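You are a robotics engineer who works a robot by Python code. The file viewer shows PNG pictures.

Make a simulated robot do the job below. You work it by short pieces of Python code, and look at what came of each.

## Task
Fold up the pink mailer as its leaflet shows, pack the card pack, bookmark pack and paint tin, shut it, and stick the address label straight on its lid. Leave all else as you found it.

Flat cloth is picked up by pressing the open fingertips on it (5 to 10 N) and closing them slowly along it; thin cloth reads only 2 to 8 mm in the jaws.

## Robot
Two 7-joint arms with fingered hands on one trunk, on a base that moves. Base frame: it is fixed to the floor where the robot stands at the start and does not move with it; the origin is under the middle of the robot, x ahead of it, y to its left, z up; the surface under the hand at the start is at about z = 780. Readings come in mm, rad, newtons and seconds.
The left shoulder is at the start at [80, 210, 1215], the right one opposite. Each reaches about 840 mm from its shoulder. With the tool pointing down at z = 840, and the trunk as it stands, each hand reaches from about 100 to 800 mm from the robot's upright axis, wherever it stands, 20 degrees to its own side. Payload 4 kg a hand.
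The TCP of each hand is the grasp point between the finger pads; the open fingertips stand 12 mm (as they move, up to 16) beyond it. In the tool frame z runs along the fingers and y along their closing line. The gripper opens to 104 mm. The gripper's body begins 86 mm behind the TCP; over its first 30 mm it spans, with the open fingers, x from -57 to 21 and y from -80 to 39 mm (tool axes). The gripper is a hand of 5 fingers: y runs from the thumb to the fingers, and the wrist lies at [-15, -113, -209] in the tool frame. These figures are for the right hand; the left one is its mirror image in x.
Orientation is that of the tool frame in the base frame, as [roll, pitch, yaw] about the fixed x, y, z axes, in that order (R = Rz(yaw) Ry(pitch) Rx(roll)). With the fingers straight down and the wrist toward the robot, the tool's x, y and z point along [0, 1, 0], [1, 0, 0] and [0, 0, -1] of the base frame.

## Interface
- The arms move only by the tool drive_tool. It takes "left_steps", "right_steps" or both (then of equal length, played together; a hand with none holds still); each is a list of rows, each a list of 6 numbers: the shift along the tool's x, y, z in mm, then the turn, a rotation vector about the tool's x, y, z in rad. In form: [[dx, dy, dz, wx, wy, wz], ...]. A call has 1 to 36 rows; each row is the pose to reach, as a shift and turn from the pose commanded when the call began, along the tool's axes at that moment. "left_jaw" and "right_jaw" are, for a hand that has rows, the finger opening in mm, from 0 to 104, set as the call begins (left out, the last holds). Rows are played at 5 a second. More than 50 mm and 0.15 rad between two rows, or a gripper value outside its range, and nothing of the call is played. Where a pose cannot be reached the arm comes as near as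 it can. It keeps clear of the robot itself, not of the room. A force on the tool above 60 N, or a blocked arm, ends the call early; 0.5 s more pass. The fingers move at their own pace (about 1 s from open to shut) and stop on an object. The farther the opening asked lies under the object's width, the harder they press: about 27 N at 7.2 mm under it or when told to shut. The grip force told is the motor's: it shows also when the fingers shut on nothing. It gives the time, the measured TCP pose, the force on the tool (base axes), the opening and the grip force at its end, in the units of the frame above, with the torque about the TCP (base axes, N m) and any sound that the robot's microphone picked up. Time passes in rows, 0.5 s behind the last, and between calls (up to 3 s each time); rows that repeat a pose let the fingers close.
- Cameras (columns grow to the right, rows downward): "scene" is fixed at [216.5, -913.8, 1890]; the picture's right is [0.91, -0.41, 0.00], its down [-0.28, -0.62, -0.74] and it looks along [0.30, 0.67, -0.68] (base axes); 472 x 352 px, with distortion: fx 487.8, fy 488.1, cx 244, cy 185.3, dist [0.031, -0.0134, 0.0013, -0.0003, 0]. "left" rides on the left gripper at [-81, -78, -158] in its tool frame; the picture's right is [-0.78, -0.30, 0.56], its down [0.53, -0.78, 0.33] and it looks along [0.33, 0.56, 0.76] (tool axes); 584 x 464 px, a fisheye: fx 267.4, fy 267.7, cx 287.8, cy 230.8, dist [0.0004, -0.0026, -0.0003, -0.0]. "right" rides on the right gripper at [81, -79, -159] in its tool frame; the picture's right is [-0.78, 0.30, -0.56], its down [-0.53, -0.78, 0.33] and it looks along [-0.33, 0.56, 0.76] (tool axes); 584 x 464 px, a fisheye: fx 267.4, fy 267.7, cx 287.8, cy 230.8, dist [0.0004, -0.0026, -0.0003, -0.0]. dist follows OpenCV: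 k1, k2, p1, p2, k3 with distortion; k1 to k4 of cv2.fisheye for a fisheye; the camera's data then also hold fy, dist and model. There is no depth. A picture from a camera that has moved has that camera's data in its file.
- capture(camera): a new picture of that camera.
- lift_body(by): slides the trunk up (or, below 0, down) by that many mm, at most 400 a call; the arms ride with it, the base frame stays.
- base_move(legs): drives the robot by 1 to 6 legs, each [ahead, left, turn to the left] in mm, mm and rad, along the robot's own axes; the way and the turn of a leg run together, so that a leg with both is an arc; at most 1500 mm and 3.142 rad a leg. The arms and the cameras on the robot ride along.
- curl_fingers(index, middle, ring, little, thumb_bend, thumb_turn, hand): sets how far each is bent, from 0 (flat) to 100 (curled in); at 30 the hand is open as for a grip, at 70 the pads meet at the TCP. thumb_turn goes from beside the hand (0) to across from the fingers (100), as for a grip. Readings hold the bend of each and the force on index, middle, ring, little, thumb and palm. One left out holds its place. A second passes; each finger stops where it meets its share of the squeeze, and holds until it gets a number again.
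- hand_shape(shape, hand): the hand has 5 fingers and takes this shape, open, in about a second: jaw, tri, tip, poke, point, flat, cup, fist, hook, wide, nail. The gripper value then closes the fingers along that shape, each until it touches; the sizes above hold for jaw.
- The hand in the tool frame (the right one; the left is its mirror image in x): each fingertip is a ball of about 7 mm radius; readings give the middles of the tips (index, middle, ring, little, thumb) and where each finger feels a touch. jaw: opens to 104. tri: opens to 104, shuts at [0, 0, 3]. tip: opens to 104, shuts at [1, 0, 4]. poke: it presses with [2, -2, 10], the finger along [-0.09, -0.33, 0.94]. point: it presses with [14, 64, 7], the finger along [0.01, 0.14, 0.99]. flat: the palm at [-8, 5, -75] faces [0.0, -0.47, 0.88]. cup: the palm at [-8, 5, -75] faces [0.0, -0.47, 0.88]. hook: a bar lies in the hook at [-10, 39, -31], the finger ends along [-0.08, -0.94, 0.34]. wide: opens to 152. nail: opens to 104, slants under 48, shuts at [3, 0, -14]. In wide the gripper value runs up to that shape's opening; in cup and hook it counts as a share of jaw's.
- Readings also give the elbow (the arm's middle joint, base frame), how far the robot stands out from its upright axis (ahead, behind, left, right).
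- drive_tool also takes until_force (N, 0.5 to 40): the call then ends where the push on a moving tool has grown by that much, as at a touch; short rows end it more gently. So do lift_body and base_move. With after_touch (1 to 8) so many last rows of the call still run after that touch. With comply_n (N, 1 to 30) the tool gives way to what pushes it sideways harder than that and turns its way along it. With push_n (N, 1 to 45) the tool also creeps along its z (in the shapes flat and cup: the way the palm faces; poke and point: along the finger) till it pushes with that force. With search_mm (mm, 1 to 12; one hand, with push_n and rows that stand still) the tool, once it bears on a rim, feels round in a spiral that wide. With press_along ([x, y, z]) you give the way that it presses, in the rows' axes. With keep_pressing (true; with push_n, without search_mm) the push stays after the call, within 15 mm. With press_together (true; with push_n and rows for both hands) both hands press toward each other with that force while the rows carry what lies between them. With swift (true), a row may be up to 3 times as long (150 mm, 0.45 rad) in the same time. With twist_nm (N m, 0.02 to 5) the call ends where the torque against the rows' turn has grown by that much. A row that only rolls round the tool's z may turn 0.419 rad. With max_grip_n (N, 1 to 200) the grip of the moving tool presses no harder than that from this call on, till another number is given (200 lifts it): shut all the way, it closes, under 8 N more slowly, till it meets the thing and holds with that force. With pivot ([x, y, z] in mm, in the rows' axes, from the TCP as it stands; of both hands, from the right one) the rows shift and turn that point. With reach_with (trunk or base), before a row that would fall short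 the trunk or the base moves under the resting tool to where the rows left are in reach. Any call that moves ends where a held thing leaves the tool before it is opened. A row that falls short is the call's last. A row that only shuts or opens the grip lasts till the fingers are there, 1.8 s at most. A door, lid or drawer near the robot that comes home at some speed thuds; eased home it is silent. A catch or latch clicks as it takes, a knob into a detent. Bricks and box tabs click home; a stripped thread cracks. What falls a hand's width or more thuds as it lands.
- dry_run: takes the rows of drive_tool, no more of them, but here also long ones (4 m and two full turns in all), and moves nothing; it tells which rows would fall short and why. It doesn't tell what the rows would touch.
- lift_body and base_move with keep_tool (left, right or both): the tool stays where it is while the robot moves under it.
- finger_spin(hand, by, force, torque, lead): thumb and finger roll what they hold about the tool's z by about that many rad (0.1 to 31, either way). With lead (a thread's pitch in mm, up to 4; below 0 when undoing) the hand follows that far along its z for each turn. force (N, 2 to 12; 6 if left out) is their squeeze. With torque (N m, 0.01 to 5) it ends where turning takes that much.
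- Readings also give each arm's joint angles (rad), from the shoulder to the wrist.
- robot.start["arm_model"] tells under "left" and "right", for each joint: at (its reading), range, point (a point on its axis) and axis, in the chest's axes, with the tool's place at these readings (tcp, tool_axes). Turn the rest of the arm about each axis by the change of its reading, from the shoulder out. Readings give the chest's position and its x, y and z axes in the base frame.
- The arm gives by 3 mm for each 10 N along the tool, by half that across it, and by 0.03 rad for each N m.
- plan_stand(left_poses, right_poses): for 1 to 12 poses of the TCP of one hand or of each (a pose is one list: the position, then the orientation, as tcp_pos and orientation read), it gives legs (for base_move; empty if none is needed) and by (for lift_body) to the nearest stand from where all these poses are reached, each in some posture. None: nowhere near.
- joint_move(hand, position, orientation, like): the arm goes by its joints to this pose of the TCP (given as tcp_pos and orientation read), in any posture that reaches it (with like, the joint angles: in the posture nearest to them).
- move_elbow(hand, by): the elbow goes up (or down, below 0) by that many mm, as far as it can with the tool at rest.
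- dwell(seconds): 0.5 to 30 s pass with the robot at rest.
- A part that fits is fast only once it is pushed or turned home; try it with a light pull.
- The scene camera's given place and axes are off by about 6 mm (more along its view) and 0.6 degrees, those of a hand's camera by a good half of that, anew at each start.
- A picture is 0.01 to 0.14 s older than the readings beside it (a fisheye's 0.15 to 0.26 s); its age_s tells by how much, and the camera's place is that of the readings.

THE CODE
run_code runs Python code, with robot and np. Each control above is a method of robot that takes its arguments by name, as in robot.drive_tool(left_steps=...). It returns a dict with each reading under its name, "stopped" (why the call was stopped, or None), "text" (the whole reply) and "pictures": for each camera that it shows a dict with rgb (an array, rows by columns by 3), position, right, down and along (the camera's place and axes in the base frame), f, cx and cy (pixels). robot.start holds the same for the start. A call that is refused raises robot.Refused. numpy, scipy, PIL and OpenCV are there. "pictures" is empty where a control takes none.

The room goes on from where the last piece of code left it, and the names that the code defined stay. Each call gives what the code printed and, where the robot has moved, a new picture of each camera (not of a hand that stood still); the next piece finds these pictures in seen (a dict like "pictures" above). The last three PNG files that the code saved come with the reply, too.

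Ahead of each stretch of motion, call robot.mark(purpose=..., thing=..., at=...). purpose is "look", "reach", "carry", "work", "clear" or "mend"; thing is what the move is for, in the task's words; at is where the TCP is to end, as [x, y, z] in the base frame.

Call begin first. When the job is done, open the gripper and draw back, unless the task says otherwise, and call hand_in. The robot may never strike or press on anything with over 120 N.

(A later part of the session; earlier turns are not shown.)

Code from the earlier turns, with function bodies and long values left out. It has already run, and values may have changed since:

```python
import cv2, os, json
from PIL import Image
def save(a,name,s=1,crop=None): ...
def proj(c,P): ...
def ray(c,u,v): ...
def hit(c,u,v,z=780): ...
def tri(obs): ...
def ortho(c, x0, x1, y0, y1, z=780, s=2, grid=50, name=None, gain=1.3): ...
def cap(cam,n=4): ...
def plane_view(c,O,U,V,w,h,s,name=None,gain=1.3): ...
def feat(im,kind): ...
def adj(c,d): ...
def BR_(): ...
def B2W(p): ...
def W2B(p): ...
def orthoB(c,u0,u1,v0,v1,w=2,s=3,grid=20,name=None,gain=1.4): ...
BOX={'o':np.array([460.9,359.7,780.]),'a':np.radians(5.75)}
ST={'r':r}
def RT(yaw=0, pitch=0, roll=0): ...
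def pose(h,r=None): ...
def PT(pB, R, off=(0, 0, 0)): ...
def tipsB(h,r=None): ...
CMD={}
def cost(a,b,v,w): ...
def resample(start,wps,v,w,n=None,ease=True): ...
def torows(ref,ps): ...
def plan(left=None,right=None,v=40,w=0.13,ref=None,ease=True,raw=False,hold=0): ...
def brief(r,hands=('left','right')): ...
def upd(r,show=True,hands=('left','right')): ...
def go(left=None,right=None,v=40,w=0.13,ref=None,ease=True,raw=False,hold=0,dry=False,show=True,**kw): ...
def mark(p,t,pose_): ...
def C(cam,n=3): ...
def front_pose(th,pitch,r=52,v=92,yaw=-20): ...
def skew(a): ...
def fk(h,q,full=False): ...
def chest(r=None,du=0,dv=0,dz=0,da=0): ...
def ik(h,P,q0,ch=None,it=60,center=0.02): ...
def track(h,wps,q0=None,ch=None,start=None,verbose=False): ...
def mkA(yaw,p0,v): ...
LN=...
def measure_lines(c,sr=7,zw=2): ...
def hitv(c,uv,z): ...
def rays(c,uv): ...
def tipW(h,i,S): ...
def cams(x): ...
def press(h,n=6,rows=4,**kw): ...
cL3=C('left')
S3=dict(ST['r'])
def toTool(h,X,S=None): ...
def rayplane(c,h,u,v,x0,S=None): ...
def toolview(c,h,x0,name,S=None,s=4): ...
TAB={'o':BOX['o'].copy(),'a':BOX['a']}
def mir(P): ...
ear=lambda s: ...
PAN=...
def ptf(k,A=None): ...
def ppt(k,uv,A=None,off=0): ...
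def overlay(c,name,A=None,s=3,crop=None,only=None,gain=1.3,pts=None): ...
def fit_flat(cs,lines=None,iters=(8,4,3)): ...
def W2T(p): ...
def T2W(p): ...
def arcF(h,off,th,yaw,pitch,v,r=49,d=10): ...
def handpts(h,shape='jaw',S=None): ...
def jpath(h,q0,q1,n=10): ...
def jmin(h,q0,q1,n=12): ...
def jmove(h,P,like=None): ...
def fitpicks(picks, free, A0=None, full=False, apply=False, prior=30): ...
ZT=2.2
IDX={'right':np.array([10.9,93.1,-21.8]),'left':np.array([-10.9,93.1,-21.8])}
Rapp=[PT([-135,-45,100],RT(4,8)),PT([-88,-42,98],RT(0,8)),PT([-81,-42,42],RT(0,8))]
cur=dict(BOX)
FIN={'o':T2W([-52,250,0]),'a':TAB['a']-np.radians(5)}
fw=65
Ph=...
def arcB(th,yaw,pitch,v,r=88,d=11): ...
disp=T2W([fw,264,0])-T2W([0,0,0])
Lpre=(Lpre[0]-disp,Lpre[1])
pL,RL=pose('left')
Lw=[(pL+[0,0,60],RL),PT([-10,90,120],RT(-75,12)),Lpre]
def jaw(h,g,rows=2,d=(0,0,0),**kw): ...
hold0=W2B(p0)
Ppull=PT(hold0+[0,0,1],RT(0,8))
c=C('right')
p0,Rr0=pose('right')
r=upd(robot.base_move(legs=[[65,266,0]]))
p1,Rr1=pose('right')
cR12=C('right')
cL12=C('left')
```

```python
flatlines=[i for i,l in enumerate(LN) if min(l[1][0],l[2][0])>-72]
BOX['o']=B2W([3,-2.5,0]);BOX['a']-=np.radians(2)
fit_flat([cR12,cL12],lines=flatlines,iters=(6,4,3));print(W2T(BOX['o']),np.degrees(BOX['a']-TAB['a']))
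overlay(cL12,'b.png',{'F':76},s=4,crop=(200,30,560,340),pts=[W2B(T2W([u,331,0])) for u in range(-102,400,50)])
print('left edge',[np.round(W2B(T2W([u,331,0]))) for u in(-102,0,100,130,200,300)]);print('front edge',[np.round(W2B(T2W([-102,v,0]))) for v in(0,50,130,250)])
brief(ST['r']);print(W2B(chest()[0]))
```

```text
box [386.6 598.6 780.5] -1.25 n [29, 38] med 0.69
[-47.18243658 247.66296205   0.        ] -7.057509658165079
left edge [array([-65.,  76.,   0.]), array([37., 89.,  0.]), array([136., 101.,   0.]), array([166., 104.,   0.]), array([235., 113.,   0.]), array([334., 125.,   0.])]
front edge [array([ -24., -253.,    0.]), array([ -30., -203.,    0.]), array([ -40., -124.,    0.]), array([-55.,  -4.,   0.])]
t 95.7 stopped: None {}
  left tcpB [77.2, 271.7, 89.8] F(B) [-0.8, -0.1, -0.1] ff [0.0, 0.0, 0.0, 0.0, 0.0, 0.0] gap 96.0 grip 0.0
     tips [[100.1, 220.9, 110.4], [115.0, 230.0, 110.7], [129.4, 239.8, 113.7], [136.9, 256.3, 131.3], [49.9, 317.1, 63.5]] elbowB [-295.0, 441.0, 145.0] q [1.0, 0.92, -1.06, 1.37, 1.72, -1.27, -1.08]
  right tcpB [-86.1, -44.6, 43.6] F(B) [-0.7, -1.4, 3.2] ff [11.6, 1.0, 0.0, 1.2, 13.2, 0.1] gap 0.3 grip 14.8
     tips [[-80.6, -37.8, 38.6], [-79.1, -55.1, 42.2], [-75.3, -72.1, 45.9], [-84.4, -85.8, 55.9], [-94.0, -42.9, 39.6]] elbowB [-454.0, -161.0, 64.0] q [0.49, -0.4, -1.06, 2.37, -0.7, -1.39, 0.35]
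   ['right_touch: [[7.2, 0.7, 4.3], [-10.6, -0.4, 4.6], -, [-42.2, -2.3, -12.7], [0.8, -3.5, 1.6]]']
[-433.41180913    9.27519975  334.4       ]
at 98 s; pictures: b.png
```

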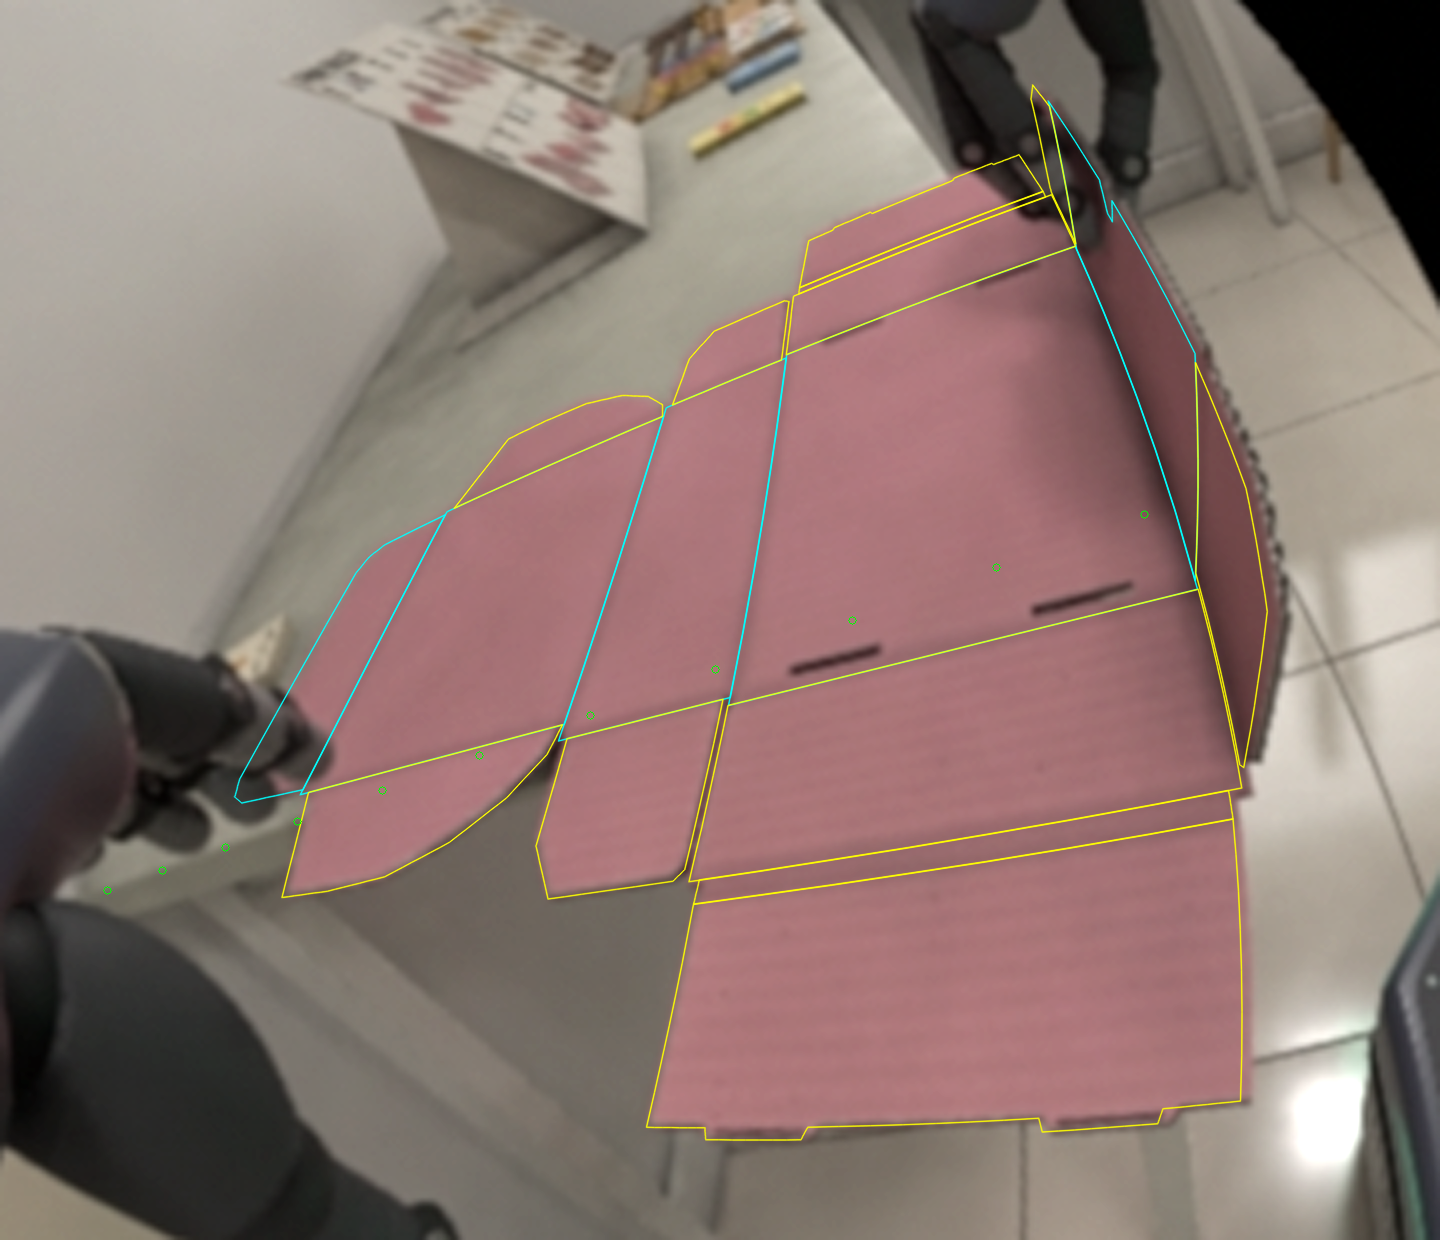

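```python
def capsules(h,tips=None,mode='jaw'):
    # (a,b,r,name) in the tool frame
    sg=np.array([1 if h=='right' else -1,1,1.])
    tips=np.array(tips if tips is not None else ST['r'][h+'_fingertips'],float)*sg
    MCP=np.array([[13,30,-78],[-9,35,-77],[-30,31,-77],[-49,22,-78]],float);Ls=[(43,26,17),(47,29,19),(45,28,18),(36,23,16)]
    out=[]
    for i in range(4):
        m=MCP[i];t=tips[i];L1,L2,L3=Ls[i];d=t-m;D=np.linalg.norm(d)
        best=None
        for b in np.linspace(0,1.9,40):
            e=np.array([L1+L2*np.cos(b)+L3*np.cos(1.8*b),L2*np.sin(b)+L3*np.sin(1.8*b)])
            if best is None or abs(np.linalg.norm(e)-D)<best[0]: best=(abs(np.linalg.norm(e)-D),b,e)
        _,b,e=best;a=-np.arctan2(e[1],e[0]);ex=d/D;ey=np.cross([1,0,0],ex);ey/=np.linalg.norm(ey);sc=D/np.linalg.norm(e)
        pip=m+sc*L1*(np.cos(a)*ex+np.sin(a)*ey);dip=pip+sc*L2*(np.cos(a+b)*ex+np.sin(a+b)*ey)
        n='imrl'[i];out+=[(m,pip,9.5,n+'1'),(pip,dip,8.5,n+'2'),(dip,t,7,n+'3')]
        out.append((m,np.array([-15+(m[0]+18)*.55,-45,-122]),14,'palm'))
    c0=np.array([2,-35,-92.]);t=tips[4];D=np.linalg.norm(t-c0);ex=(t-c0)/D;ey=np.cross([1,0,0],ex);ey/=np.linalg.norm(ey)
    hb=np.sqrt(max(0,49.5**2-(D/2)**2))*0.9;mcp=c0+ex*D*.43+ey*hb;ip=c0+ex*D*.79+ey*hb*.6
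    out+=[(c0,mcp,14,'t1'),(mcp,ip,10,'t2'),(ip,t,7.5,'t3'),(c0,np.array([-10,-55,-125.]),18,'thenar')]
    out+=[(np.array([-15,-70,-152.]),np.array([-15,-113,-209.]),41,'wrist'),(np.array([86,-87,-170.]),np.array([86,-87,-171.]),21,'cam'),(np.array([80,-90,-175.]),np.array([20,-90,-180.]),7,'stalk')]
    return [(a*sg,b*sg,r,n) for a,b,r,n in out]
from matplotlib.path import Path as MPath
def panel_dist(X,k,A=None):
    R,t=ptf(k,A);L=(X-t)@R;P=np.array(PAN[k][2]);z=np.abs(L[:,2]-ZT+1.5)
    ins=MPath(P).contains_points(L[:,:2]);d2=np.full(len(X),1e9)
    for a,b in zip(P,np.roll(P,-1,0)):
        s=np.clip((L[:,:2]-a)@(b-a)/((b-a)@(b-a)),0,1);d2=np.minimum(d2,np.linalg.norm(L[:,:2]-a-s[:,None]*(b-a),axis=1))
    return np.where(ins,z-1.5,np.hypot(np.maximum(z-1.5,0),d2))
def capsB(h,P,tips=None):
    X=[];Rr=[];N=[]
    for a,b,r,n in capsules(h,tips):
        k=max(2,int(np.linalg.norm(b-a)/5)+1)
        X.append(W2B(P[0]+np.linspace(a,b,k)@P[1].T));Rr+=[r]*k;N+=[n]*k
    return np.vstack(X),np.array(Rr),np.array(N)
def clear(h,P,A=None,tips=None,thr=6,other=None):
    X,Rr,N=capsB(h,P,tips);out={}
    for k in PAN:
        d=panel_dist(X,k,A)-Rr
        for n in set(N[d<thr]): out[k+':'+n]=round(float(d[N==n].min()))
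    T=W2T(B2W(X));dx=np.maximum(0,-102-T[:,0]);dy=np.maximum(0,T[:,1]-331);dz=np.maximum(np.maximum(X[:,2]+.5,-32-X[:,2]),0);d=np.sqrt(dx**2+dy**2+dz**2)-Rr
    for n in set(N[d<thr]): out['table:'+n]=round(float(d[N==n].min()))
    if other is not None:
        X2,R2,N2=other;D=np.linalg.norm(X[:,None]-X2[None],axis=2)-Rr[:,None]-R2[None];i,j=np.unravel_index(D.argmin(),D.shape)
        if D[i,j]<25: out['hand:%s-%s'%(N[i],N2[j])]=round(float(D[i,j]))
    return {str(k):v for k,v in sorted(out.items())}
tipsFlatL=np.array([[-10.9,93.1,-21.8],[11.6,106.2,-19.6],[33.3,98.2,-23.8],[54.8,73.1,-32.5],[0,-59,2]])
tipsJawR=np.array([[5.9,58.1,3.1],[-11,59.1,3.3],[-28.3,59.1,.5],[-43.4,57,-18.3],[0,-59.3,2.1]]);tipsJawL=tipsJawR*[-1,1,1]
Ph=PT([-13,48,10],RT(20,8),[-11,59,4]);oth=capsB('right',Ph,tipsJawR)
print('hold',clear('right',Ph,{'B':138,'F':80},tipsJawR),clear('right',Ph,{'B':132,'F':80},tipsJawR))
def sweepB(th,y0=-72,p0=28): return arcB(th,np.interp(th,[0,50],[y0,-90]),np.interp(th,[0,70,140],[p0,30,5]),np.interp(th,[8,25],[126,97]),r=86)
for th in(-12,-3,10,25,45,70,90,110,130,138):
    print(th,clear('left',sweepB(th),{'B':max(th,0),'F':80},tipsFlatL,other=oth))
for dz in(0,-50,-90):
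    chF=chest(dz=dz);W=[sweepB(th) for th in range(-12,141,12)]
    q,ep,er,mg,pts=ik('left',W[0],[0.3,0.8,-0.7,1.0,1.4,-1.2,-1.6],chF);print(dz,np.round(q,2),round(ep,1),round(mg,2),np.round(pts[3]),np.round(pts[5]),track('left',W[1:],q0=q,ch=chF)[:2],track('right',[Ph],ch=chF)[:2])
```

```text
Traceback (most recent call last):
  File "code48", line 23, in <module>
    from matplotlib.path import Path as MPath
ModuleNotFoundError: No module named 'matplotlib'
at 98 s; pictures: none, as the robot has not moved
```

```python
def inpoly(P,X):
    ins=np.zeros(len(X),bool)
    for a,b in zip(P,np.roll(P,-1,0)):
        if a[1]==b[1]: continue
        ins^=((a[1]>X[:,1])!=(b[1]>X[:,1]))&(X[:,0]<(b[0]-a[0])*(X[:,1]-a[1])/(b[1]-a[1])+a[0])
    return ins
def panel_dist(X,k,A=None):
    R,t=ptf(k,A);L=(X-t)@R;P=np.array(PAN[k][2]);z=np.abs(L[:,2]-ZT+1.5)
    ins=inpoly(P,L[:,:2]);d2=np.full(len(X),1e9)
    for a,b in zip(P,np.roll(P,-1,0)):
        s=np.clip((L[:,:2]-a)@(b-a)/((b-a)@(b-a)),0,1);d2=np.minimum(d2,np.linalg.norm(L[:,:2]-a-s[:,None]*(b-a),axis=1))
    return np.where(ins,z-1.5,np.hypot(np.maximum(z-1.5,0),d2))
def capsB(h,P,tips=None):
    X=[];Rr=[];N=[]
    for a,b,r,n in capsules(h,tips):
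        k=max(2,int(np.linalg.norm(b-a)/5)+1)
        X.append(W2B(P[0]+np.linspace(a,b,k)@P[1].T));Rr+=[r]*k;N+=[n]*k
    return np.vstack(X),np.array(Rr),np.array(N)
def clear(h,P,A=None,tips=None,thr=6,other=None):
    X,Rr,N=capsB(h,P,tips);out={}
    for k in PAN:
        d=panel_dist(X,k,A)-Rr
        for n in set(N[d<thr]): out[k+':'+n]=round(float(d[N==n].min()))
    T=W2T(B2W(X));dx=np.maximum(0,-102-T[:,0]);dy=np.maximum(0,T[:,1]-331);dz=np.maximum(np.maximum(X[:,2]+.5,-32-X[:,2]),0);d=np.sqrt(dx**2+dy**2+dz**2)-Rr
    for n in set(N[d<thr]): out['table:'+n]=round(float(d[N==n].min()))
    if other is not None:
        X2,R2,N2=other;D=np.linalg.norm(X[:,None]-X2[None],axis=2)-Rr[:,None]-R2[None];i,j=np.unravel_index(D.argmin(),D.shape)
        if D[i,j]<25: out['hand:%s-%s'%(N[i],N2[j])]=round(float(D[i,j]))
    return {str(k):v for k,v in sorted(out.items())}
tipsFlatL=np.array([[-10.9,93.1,-21.8],[11.6,106.2,-19.6],[33.3,98.2,-23.8],[54.8,73.1,-32.5],[0,-59,2]])
tipsJawR=np.array([[5.9,58.1,3.1],[-11,59.1,3.3],[-28.3,59.1,.5],[-43.4,57,-18.3],[0,-59.3,2.1]]);tipsJawL=tipsJawR*[-1,1,1]
def drawhand(c,h,name,s=2.5,S=None):
    im=cv2.resize(c['rgb'],None,fx=s,fy=s,interpolation=cv2.INTER_CUBIC);im=np.clip(im*1.5,0,255).astype(np.uint8);p,R=pose(h,S)
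    for a,b,r,n in capsules(h,(S or ST['r'])[h+'_fingertips']):
        for X in np.linspace(a,b,3):
            W=p+R@X;uv=(proj(c,W)+.5)*s;rr=r/np.linalg.norm(W-c['position'])*c['f']*s
            cv2.circle(im,tuple(np.round(uv).astype(int).tolist()),int(rr),(0,255,0),1)
    Image.fromarray(im).save(name)
drawhand(cL3,'right','a.png',S=S3)
Ph=PT([-13,48,10],RT(20,8),[-11,59,4]);oth=capsB('right',Ph,tipsJawR)
print('hold',clear('right',Ph,{'B':138,'F':80},tipsJawR),clear('right',Ph,{'B':132,'F':80},tipsJawR))
def sweepB(th,y0=-72,p0=28): return arcB(th,np.interp(th,[0,50],[y0,-90]),np.interp(th,[0,70,140],[p0,30,5]),np.interp(th,[8,25],[126,97]),r=86)
for th in(-12,-3,10,25,45,70,90,110,130,138):
    print(th,clear('left',sweepB(th),{'B':max(th,0),'F':80},tipsFlatL,other=oth))
for dz in(0,-50,-90):
    chF=chest(dz=dz);W=[sweepB(th) for th in range(-12,141,12)]
    q,ep,er,mg,pts=ik('left',W[0],[0.3,0.8,-0.7,1.0,1.4,-1.2,-1.6],chF);print(dz,np.round(q,2),round(ep,1),round(mg,2),np.round(pts[3]),np.round(pts[5]),track('left',W[1:],q0=q,ch=chF)[:2],track('right',[Ph],ch=chF)[:2])
```

```text
hold {'L:l1': 3, 'L:l2': 4, 'L:palm': 2, 'L:r1': 5, 'T:wrist': 2, 'base:i3': 2, 'base:m3': 2, 'base:r3': 4, 'table:i3': 4, 'table:m3': 4} {'base:i3': 2, 'base:m3': 2, 'base:r3': 4, 'table:i3': 4, 'table:m3': 4}
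-12 {'eBL:i1': 3, 'eBL:i2': 4, 'fL:m1': 6, 'fL:m2': -1, 'fL:m3': 4, 'fL:r2': -1, 'fL:r3': 4}
-3 {'eBL:i1': 1, 'eBL:i2': 2, 'fL:i2': -1, 'fL:i3': 1, 'fL:l3': 6, 'fL:m1': 6, 'fL:m2': -10, 'fL:m3': -8, 'fL:r2': -9, 'fL:r3': -7}
10 {'fL:i2': -7, 'fL:i3': -5, 'fL:l2': 1, 'fL:l3': 3, 'fL:m1': 2, 'fL:m2': -9, 'fL:m3': -8, 'fL:r1': 2, 'fL:r2': -9, 'fL:r3': -7}
25 {'L:i2': -1, 'L:i3': -3, 'L:m2': -4, 'L:m3': -3, 'fL:i1': -4, 'fL:i2': -10, 'fL:i3': -7, 'fL:l1': 3, 'fL:l2': 4, 'fL:m1': -6, 'fL:m2': -9, 'fL:m3': -3, 'fL:r1': -8, 'fL:r2': -7, 'fL:r3': 5}
45 {'L:i2': -1, 'L:i3': -2, 'L:m2': 4, 'fL:i1': -9, 'fL:i2': -10, 'fL:i3': -4, 'fL:m1': -3, 'fL:m2': -2}
70 {'L:i2': 1, 'L:i3': 0, 'fL:i1': -8, 'fL:i2': -6, 'fL:i3': -2}
90 {'L:i2': 1, 'L:i3': 1, 'fL:i1': -3, 'fL:i2': -2, 'fL:i3': 1}
110 {'L:i2': 4, 'L:i3': 1, 'fL:i1': 6, 'fL:i2': 3, 'fL:i3': 2}
130 {'L:i3': 0, 'fL:i3': 3}
138 {'L:i3': 0, 'fL:i3': 3}
0 [ 0.28  0.9  -0.44  0.31  1.54 -1.37 -1.9 ] 0.0 0.28 [-180.  323.  135.] [ 97. 391.  41.] (np.float64(39.0), np.float64(0.0)) (np.float64(0.0), np.float64(0.27))
-50 [ 0.38  0.87 -0.56  0.58  1.58 -1.39 -1.69] 0.0 0.55 [-197.  340.   78.] [ 97. 391.  41.] (np.float64(0.0), np.float64(0.27)) (np.float64(0.0), np.float64(0.24))
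-90 [ 0.43  0.88 -0.62  0.72  1.61 -1.4  -1.56] 0.0 0.6 [-201.  352.   41.] [ 97. 391.  41.] (np.float64(0.0), np.float64(0.33)) (np.float64(0.0), np.float64(0.22))
at 98 s; pictures: a.png
```

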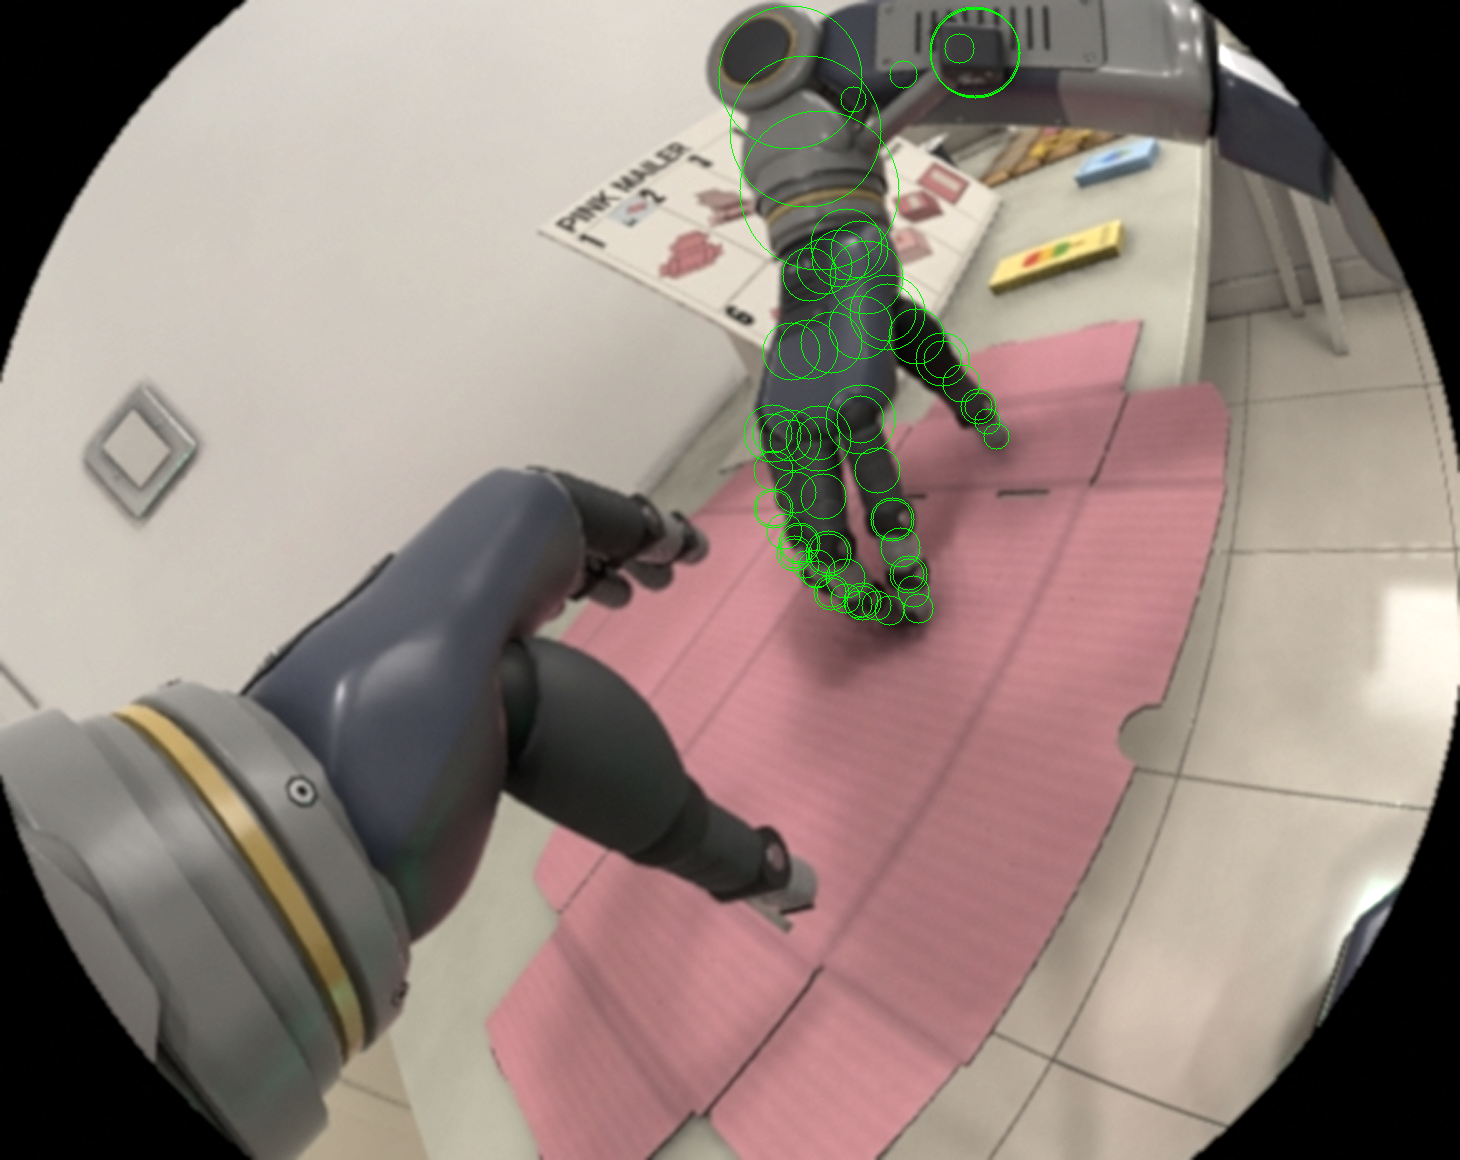

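```python
_caps=capsules
def capsules(h,tips=None,mode='jaw'):
    sg=np.array([1 if h=='right' else -1,1,1.]);return _caps(h,tips)+[(np.array([-15,-113,-209.])*sg,np.array([-15,-155,-265.])*sg,44,'wrist2')]
def sweepB(th): return arcB(th,np.interp(th,[0,50],[-72,-90]),np.interp(th,[-5,15,65,140],[30,37,36,5]),np.interp(th,[8,25],[126,97]),r=86)
mark('reach','pink mailer back wall',sweepB(-16))
upd(robot.curl_fingers(hand='left',index=0,middle=0,ring=0,little=0),hands=('left',));print(ST['r']['left_fingertips'])
upd(robot.lift_body(by=-60,keep_tool='right'))
Lw=[PT([135,215,-22],RT(-70,30),IDX['left']),sweepB(-16)]
Rw=[PT([-76,-40,44],RT(2,8)),PT([-15,45,22],RT(20,8),[-11,59,4])]
for P in resample(pose('left'),Lw,20,.13): print(clear('left',P,{'F':80}),end=' ')
go(left=Lw,right=Rw,dry=True);
```

```text
t 100.3 stopped: None {}
  left tcpB [77.2, 271.4, 90.1] F(B) [-0.2, 0.7, -0.4] ff [0.0, 0.0, 0.1, 0.0, 0.1, 0.1] gap 139.1 grip 0.0
     tips [[105.8, 200.3, 147.3], [131.3, 204.1, 143.3], [145.5, 220.8, 152.3], [143.4, 254.9, 139.7], [50.0, 316.9, 64.0]] elbowB [-295.0, 441.0, 145.0] q [1.0, 0.92, -1.06, 1.37, 1.72, -1.27, -1.08]
   ['right_touch: [[7.4, 1.4, 5.0], [-10.5, 0.6, 3.7], -, [-42.4, -2.8, -11.9], [0.8, -3.3, 2.3]]']
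[[-12.0, 92.4, -21.7], [11.7, 99.8, -13.7], [32.6, 97.1, -24.5], [48.5, 64.3, -25.0], [0.2, -59.1, 2.3]]
t 101.6 stopped: None {}
  left tcpB [77.7, 273.4, 54.2] F(B) [0.2, -0.5, 1.5] ff [0.1, 0.0, 0.0, 0.0, 0.0, 0.0] gap 142.8 grip 0.0
     tips [[107.0, 200.6, 115.0], [132.4, 203.3, 115.9], [145.9, 222.8, 116.4], [147.9, 254.8, 109.7], [50.4, 318.9, 28.1]] elbowB [-298.0, 447.0, 111.0] q [1.0, 0.92, -1.06, 1.37, 1.72, -1.27, -1.08]
  right tcpB [-86.3, -46.5, 44.2] F(B) [-0.3, -0.1, 2.6] ff [11.9, 1.3, 0.0, 0.1, 12.1, 0.0] gap 0.3 grip 14.2
     tips [[-80.9, -39.7, 39.2], [-80.0, -57.3, 42.8], [-75.6, -74.0, 46.6], [-83.3, -88.7, 57.8], [-94.3, -44.8, 40.1]] elbowB [-380.0, -181.0, 4.0] q [0.7, -0.15, -1.41, 2.42, -0.66, -1.7, 0.43]
   ['right_touch: [[6.9, 2.0, 5.9], [-11.0, -0.1, 2.9], -, -, [0.0, -2.9, 2.1]]', 'right hand out of reach, approached as far as the arm can: row 1']
{} {} {} {} {} {} {} {} {} {} {} {} {'fL:m2': 5} {'fL:m2': 4, 'fL:r2': 4} 8 rows: every row is in reach
left fingertips at the last pose, as now bent (base frame): [[544.0, 718.0, 751.0], [569.0, 714.0, 753.0], [588.0, 729.0, 752.0], [597.0, 761.0, 743.0], [521.0, 837.0, 651.0]]
right fingertips at the last pose, as now bent (base frame): [[317.0, 645.0, 793.0], [323.0, 628.0, 796.0], [332.0, 613.0, 800.0], [330.0, 598.0, 811.0], [307.0, 635.0, 793.0]]
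at 102 s; pictures: scene, left
```

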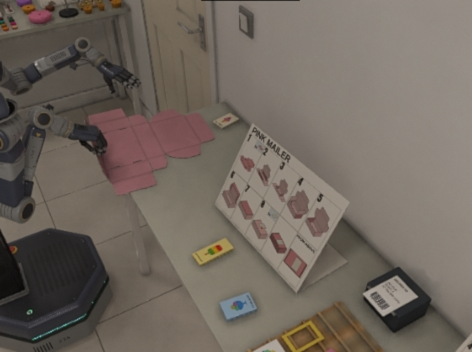

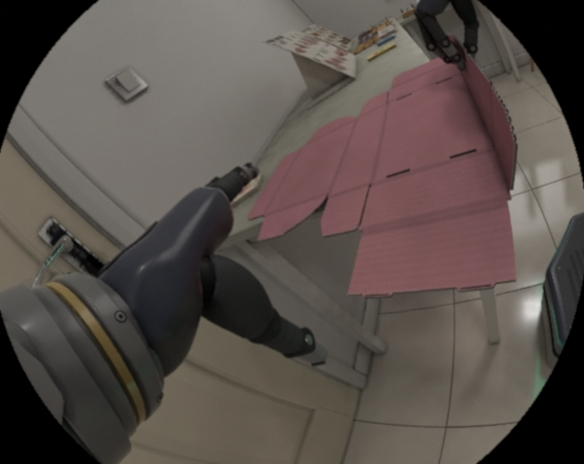

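```python
pR=pose('right')
go(left=Lw[:1],right=[(pR[0]+BR_()@[4,0,0],pR[1])],right_jaw=104,v=30,hold=1)
mark('reach','pink mailer (hold the base) and back wall',Rw[-1])
go(left=Lw[1:],right=Rw[1:],v=25)
cR13=C('right');cL13=C('left');fit_flat([cR13,cL13],lines=flatlines,iters=(5,3,3))
overlay(cR13,'a.png',{'F':80},s=2.5)
W=[sweepB(th) for th in list(range(-8,131,10))+[136]]
go(left=W,dry=True,v=16);print(track('left',W)[:2])
```

```text
t 103.5 stopped: None {}
  left tcpB [121.9, 281.6, -86.4] F(B) [-0.1, -0.3, 0.1] ff [0.0, 0.1, 0.1, 0.0, 0.1, 0.1] gap 142.7 grip 0.0
     tips [[134.4, 211.4, -17.4], [159.9, 209.1, -15.5], [176.9, 225.6, -16.2], [188.0, 255.2, -15.4], [105.0, 328.6, -118.2]] elbowB [-212.0, 392.0, 116.0] q [0.59, 0.95, -0.92, 0.45, 1.94, -1.44, -1.86]
  right tcpB [-81.5, -45.1, 43.4] F(B) [-0.1, -0.0, 0.1] ff [0.0, 0.0, 0.0, 0.0, 0.0, 0.0] gap 95.6 grip 0.0
     tips [[-24.1, -37.3, 48.6], [-22.2, -54.2, 48.0], [-22.3, -71.1, 51.5], [-25.3, -85.8, 70.0], [-139.3, -47.3, 34.4]] elbowB [-389.0, -165.0, 7.0] q [0.81, -0.2, -1.48, 2.41, -0.67, -1.66, 0.37]
   ["left joints allow a turn about the tool's z of: [0.175, -4.014]", "right joints allow a turn about the tool's z of: [2.094, -4.887]"]
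t 105.2 stopped: None {}
  left tcpB [143.4, 196.7, -99.5] F(B) [-0.7, 0.1, 0.9] ff [0.0, 0.0, 0.1, 0.0, 0.0, 0.0] gap 142.7 grip 0.1
     tips [[154.0, 125.7, -30.9], [179.4, 122.6, -29.2], [196.9, 138.6, -29.8], [209.1, 168.4, -29.6], [127.9, 244.3, -130.9]] elbowB [-196.0, 363.0, 107.0] q [0.44, 0.91, -0.92, 0.49, 1.96, -1.3, -1.81]
  right tcpB [-73.1, 35.5, 17.3] F(B) [-0.5, 0.9, -0.5] ff [0.1, 0.1, 0.0, 0.0, 0.0, 0.1] gap 95.7 grip 0.1
     tips [[-20.8, 60.7, 22.5], [-13.8, 45.2, 21.8], [-8.6, 29.1, 25.2], [-7.0, 14.2, 43.8], [-128.2, 15.2, 7.4]] elbowB [-384.0, -152.0, 6.0] q [1.03, -0.22, -1.72, 2.24, -0.48, -1.49, 0.22]
   ["left joints allow a turn about the tool's z of: [0.175, -1.047]", "right joints allow a turn about the tool's z of: [0.524, -1.222]"]
box [384.3 596.2 780.5] -0.55 n [16, 0] med 0.28
17 rows: every row is in reach
left fingertips at the last pose, as now bent (base frame): [[405.0, 691.0, 852.0], [428.0, 680.0, 849.0], [450.0, 688.0, 852.0], [470.0, 711.0, 862.0], [419.0, 842.0, 808.0]]
(np.float64(0.0), np.float64(0.12))
at 110 s; pictures: scene, right, left, a.png
```

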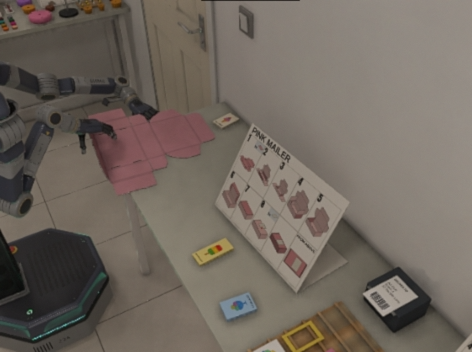

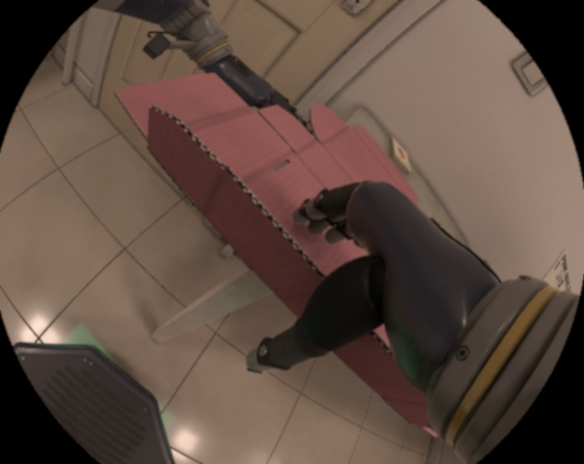

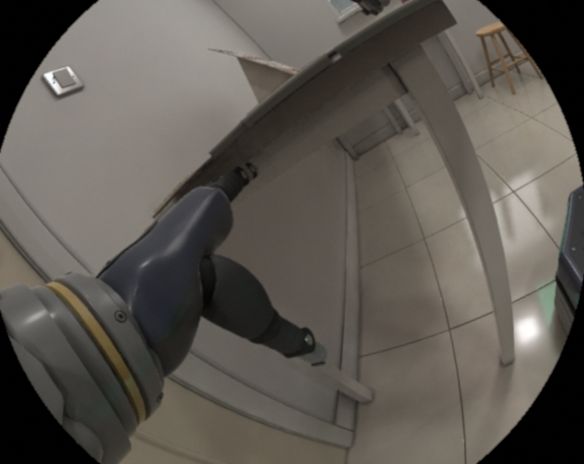

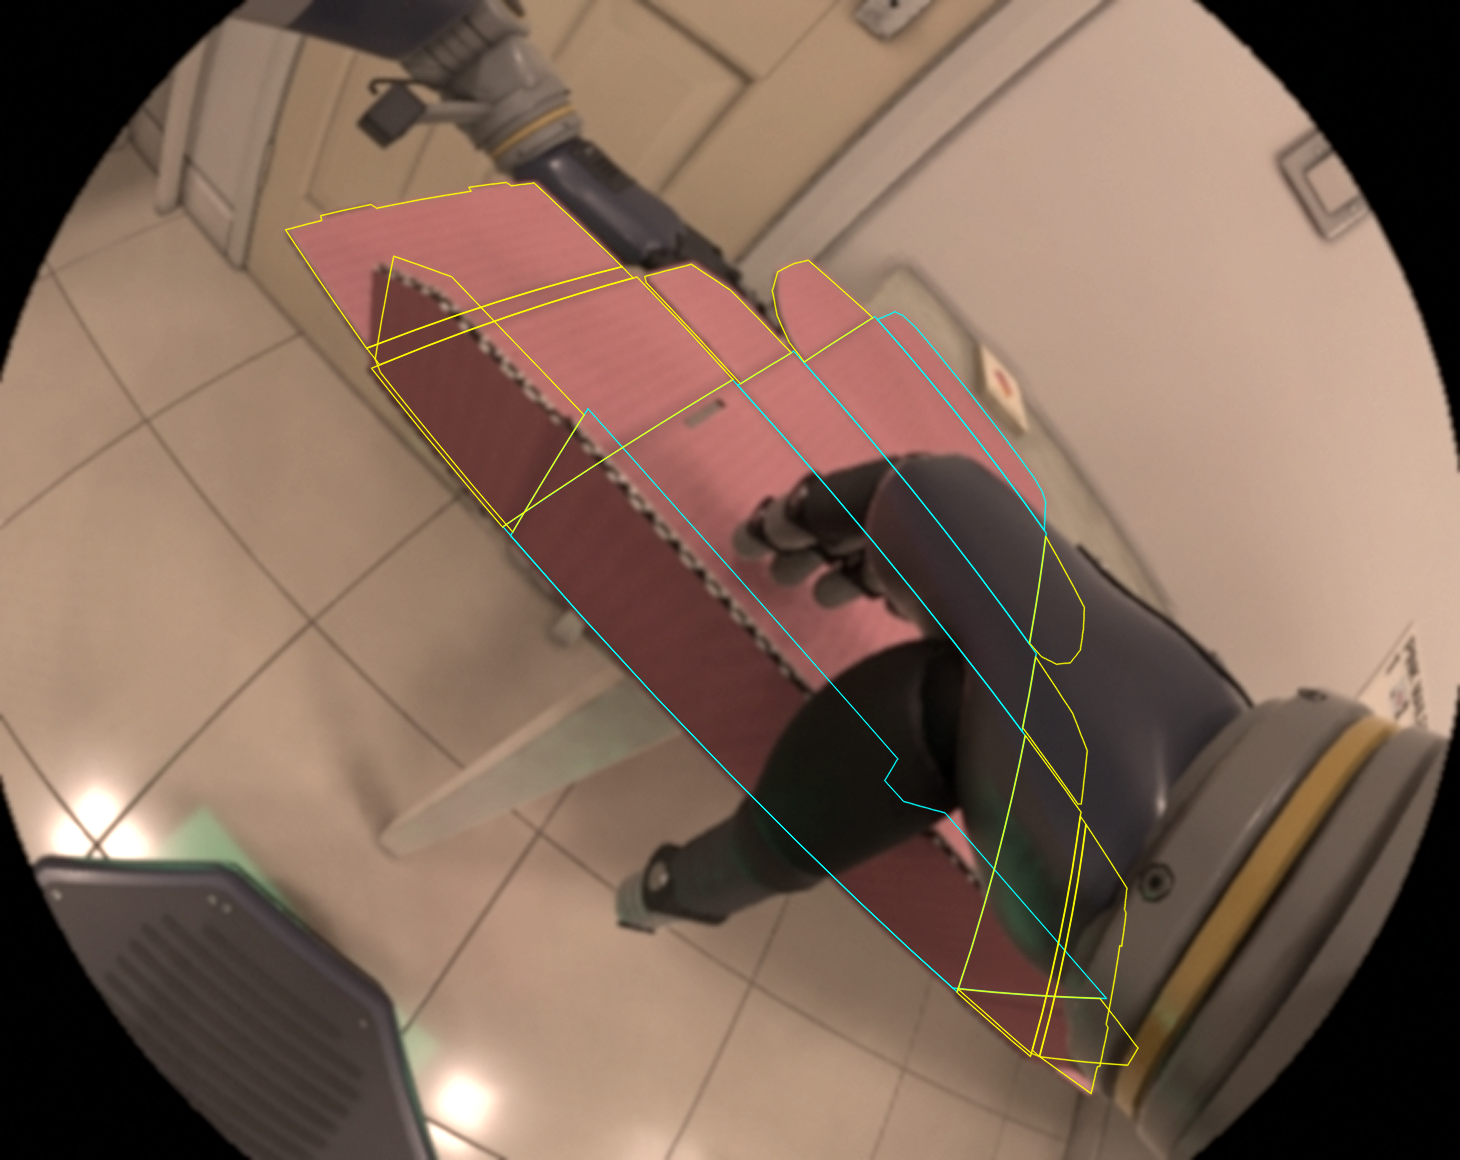

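```python
pR=pose('right');P=(pR[0]+[0,0,-19.5],pR[1])
mark('work','pink mailer (hold the base down)',P)
go(right=[P],v=8,hold=1,ease=False)
W=[sweepB(th) for th in range(-8,48,6)]
mark('work','pink mailer back wall',sweepB(136))
if 15<ST['r']['right_contact_force'][2]<40:
    r=go(left=W,v=14,hold=1);brief(r,('right',))
    cR14=C('right');overlay(cR14,'a.png',{'F':75,'B':46},s=2.5)
```

```text
t 111.6 stopped: None {}
  right tcpB [-69.9, 38.4, 2.5] F(B) [-3.1, -0.4, 8.4] ff [0.0, 8.0, 0.0, 0.0, 0.0, 0.1] gap 95.0 grip 0.0
     tips [[-17.4, 62.7, 9.2], [-9.7, 48.0, 9.4], [-5.8, 30.8, 12.0], [-4.9, 15.7, 30.4], [-125.0, 19.1, -8.9]] elbowB [-387.0, -171.0, 4.0] q [0.65, -0.17, -1.36, 2.22, -0.47, -1.4, 0.3]
   ['right_touch: [-, [-9.4, 63.2, 11.1], -, -, -]', "right joints allow a turn about the tool's z of: [0.698, -4.538]"]
at 112 s; pictures: scene, right
```

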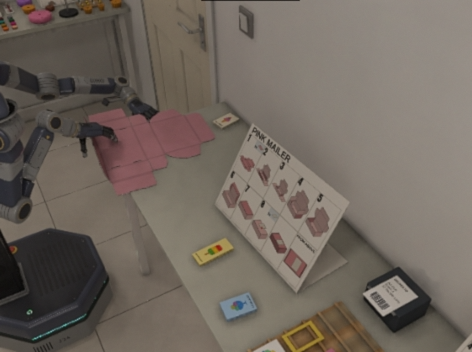

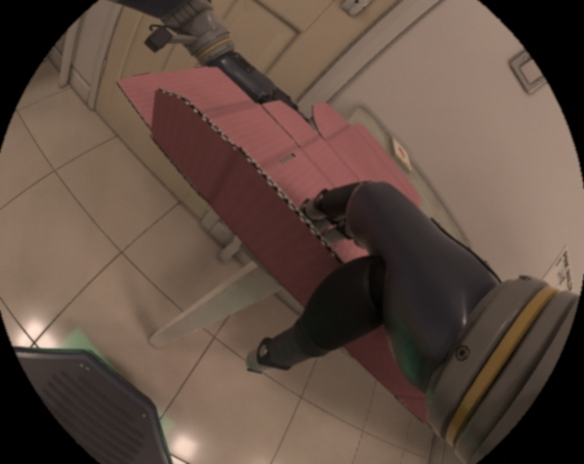

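```python
P=(CMD['right'][0]+BR_()@[-4,0,-12],CMD['right'][1])
go(right=[P],v=6,hold=1,ease=False,ref=CMD)
if 17<ST['r']['right_contact_force'][2]<40:
    r=go(left=W,v=14,hold=1);brief(r,('right',))
    cR14=C('right');overlay(cR14,'a.png',{'F':75,'B':46},s=2.5)
```

```text
t 115.0 stopped: None {}
  right tcpB [-72.7, 38.4, -0.6] F(B) [-5.1, -2.1, 21.8] ff [0.3, 21.7, 0.0, 0.0, 0.0, 0.1] gap 95.6 grip 0.0
     tips [[-19.6, 63.9, 9.8], [-11.1, 48.4, 8.5], [-9.0, 30.8, 11.3], [-8.8, 15.5, 29.5], [-127.3, 19.1, -14.3]] elbowB [-424.0, -160.0, 14.0] q [0.54, -0.29, -1.21, 2.22, -0.53, -1.27, 0.24]
   ['right_touch: [-, [-9.3, 66.1, 10.6], -, -, -]', "right joints allow a turn about the tool's z of: [0.524, -4.538]"]
t 117.8 stopped: None {}
  left tcpB [152.5, 159.5, -17.6] F(B) [0.5, 0.7, -2.2] ff [2.7, 0.0, 0.1, 0.0, 0.1, 0.0] gap 142.1 grip 1.6
     tips [[145.1, 96.6, 59.4], [165.7, 86.3, 61.1], [187.2, 96.3, 59.2], [207.5, 121.1, 56.6], [151.4, 205.9, -54.3]] elbowB [-122.0, 324.0, 172.0] q [0.18, 1.17, -0.83, 0.1, 2.03, -1.65, -1.94]
   ['left_touch: [[-17.1, 71.4, -59.6], -, -, -, -]', 'right_touch: [-, [-8.8, 63.3, 11.1], -, -, -]', "left joints allow a turn about the tool's z of: [0.0, -3.84]"]
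t 117.8 stopped: None {}
  right tcpB [-69.9, 37.7, -0.6] F(B) [1.7, -0.5, 22.3] ff [0.0, 22.7, 0.1, 0.0, 0.0, 0.0] gap 96.2 grip 0.1
     tips [[-17.2, 61.8, 8.9], [-10.0, 46.7, 7.9], [-6.3, 30.0, 11.6], [-6.2, 14.7, 29.9], [-124.5, 18.6, -14.6]] elbowB [-420.0, -162.0, 16.0] q [0.54, -0.29, -1.21, 2.22, -0.53, -1.27, 0.24]
   ['left_touch: [[-17.1, 71.4, -59.6], -, -, -, -]', 'right_touch: [-, [-8.8, 63.3, 11.1], -, -, -]', "left joints allow a turn about the tool's z of: [0.0, -3.84]"]
at 119 s; pictures: scene, left, a.png
```

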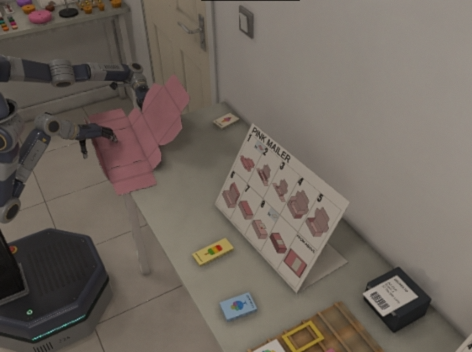

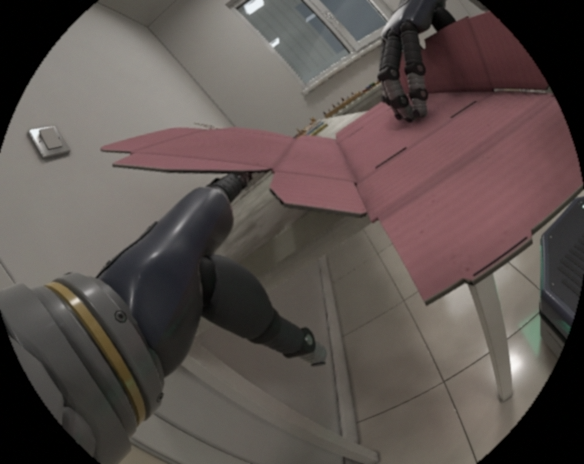

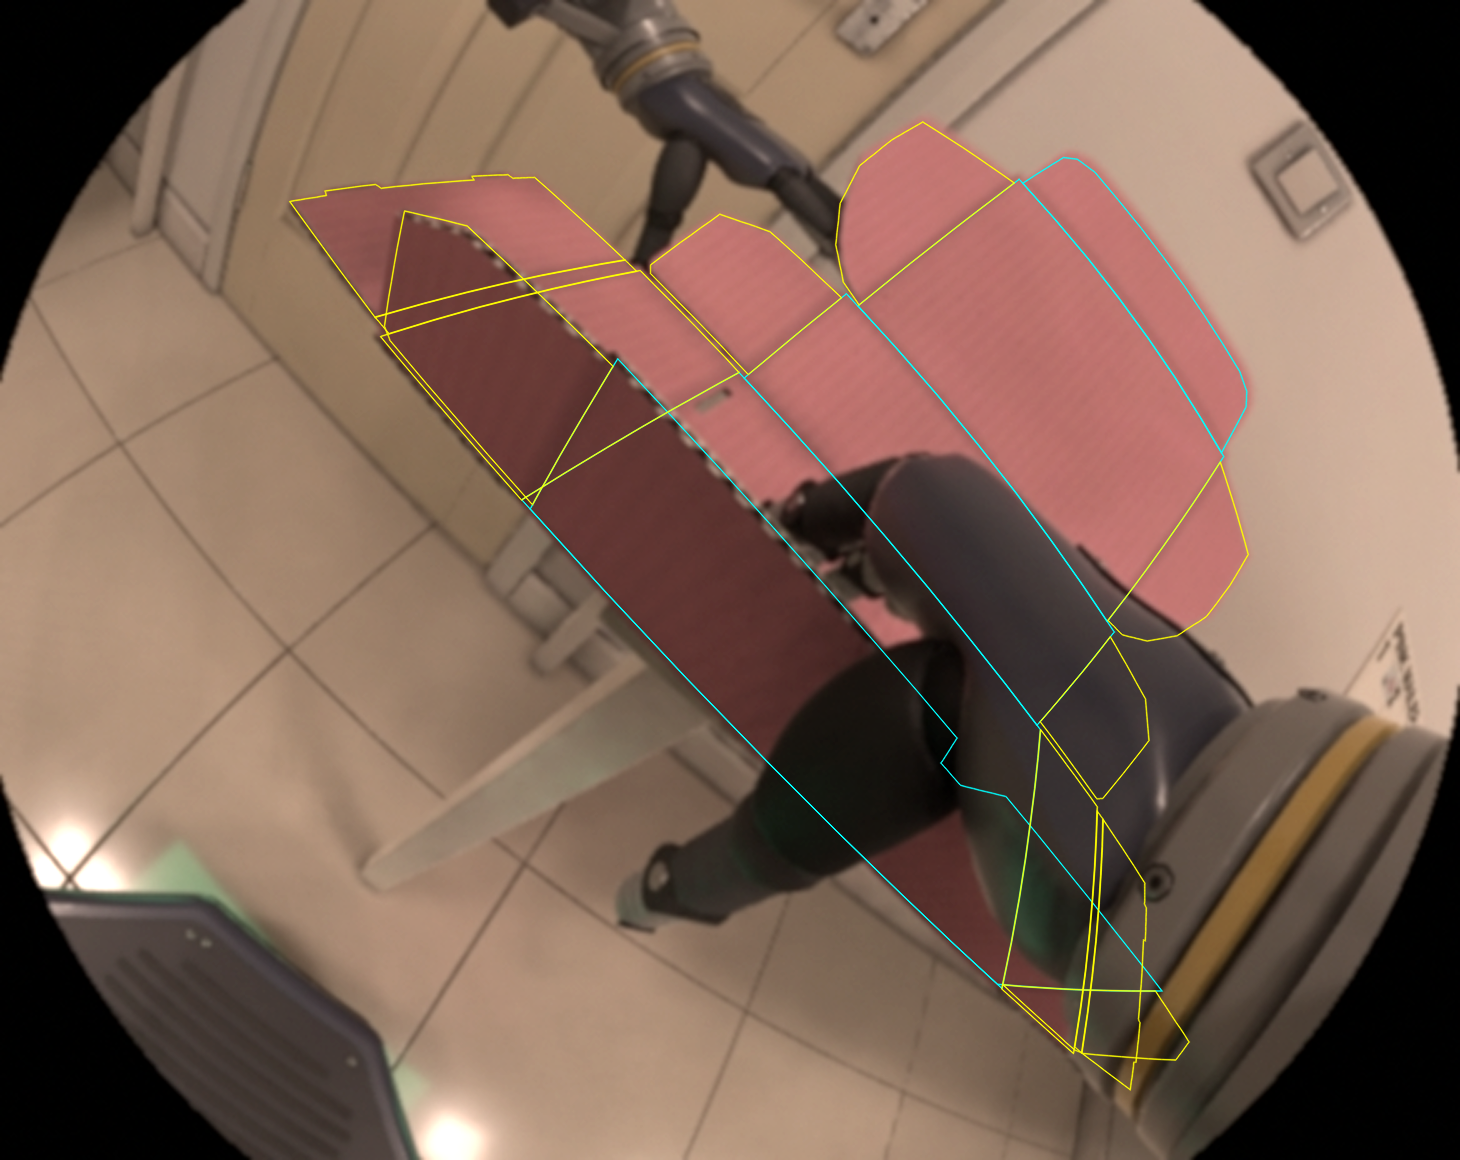

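```python
W=[sweepB(th) for th in range(52,133,8)]
r=go(left=W,v=18,hold=1,ref=CMD);brief(r,('right',))
cL15=C('left',2);overlay(cL15,'a.png',{'F':75,'B':131},s=2.5)
```

```text
t 123.7 stopped: None {}
  left tcpB [39.1, 186.3, 38.9] F(B) [0.4, 0.7, 0.8] ff [1.4, 0.0, 0.1, 0.0, 0.0, 0.0] gap 139.7 grip 1.0
     tips [[29.9, 97.5, 74.2], [48.9, 84.2, 73.7], [72.0, 93.8, 77.0], [93.0, 116.5, 85.9], [39.2, 244.4, 27.9]] elbowB [-212.0, 440.0, 154.0] q [0.71, 1.08, -1.16, 1.32, 1.72, -1.52, -1.18]
   ['left_touch: [[-13.9, 92.5, -18.1], -, -, -, -]', 'right_touch: [-, [-8.9, 62.2, 10.8], -, -, -]', "left joints allow a turn about the tool's z of: [1.92, -3.84]"]
t 123.7 stopped: None {}
  right tcpB [-69.5, 38.1, -0.3] F(B) [1.0, -0.8, 23.0] ff [0.1, 24.0, 0.1, 0.0, 0.0, 0.0] gap 96.2 grip 0.1
     tips [[-16.9, 62.3, 9.2], [-10.6, 46.8, 8.3], [-5.9, 30.5, 12.0], [-5.8, 15.3, 30.3], [-124.0, 18.8, -14.4]] elbowB [-421.0, -163.0, 10.0] q [0.54, -0.28, -1.21, 2.22, -0.53, -1.27, 0.24]
   ['left_touch: [[-13.9, 92.5, -18.1], -, -, -, -]', 'right_touch: [-, [-8.9, 62.2, 10.8], -, -, -]', "left joints allow a turn about the tool's z of: [1.92, -3.84]"]
at 125 s; pictures: scene, left, a.png
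```

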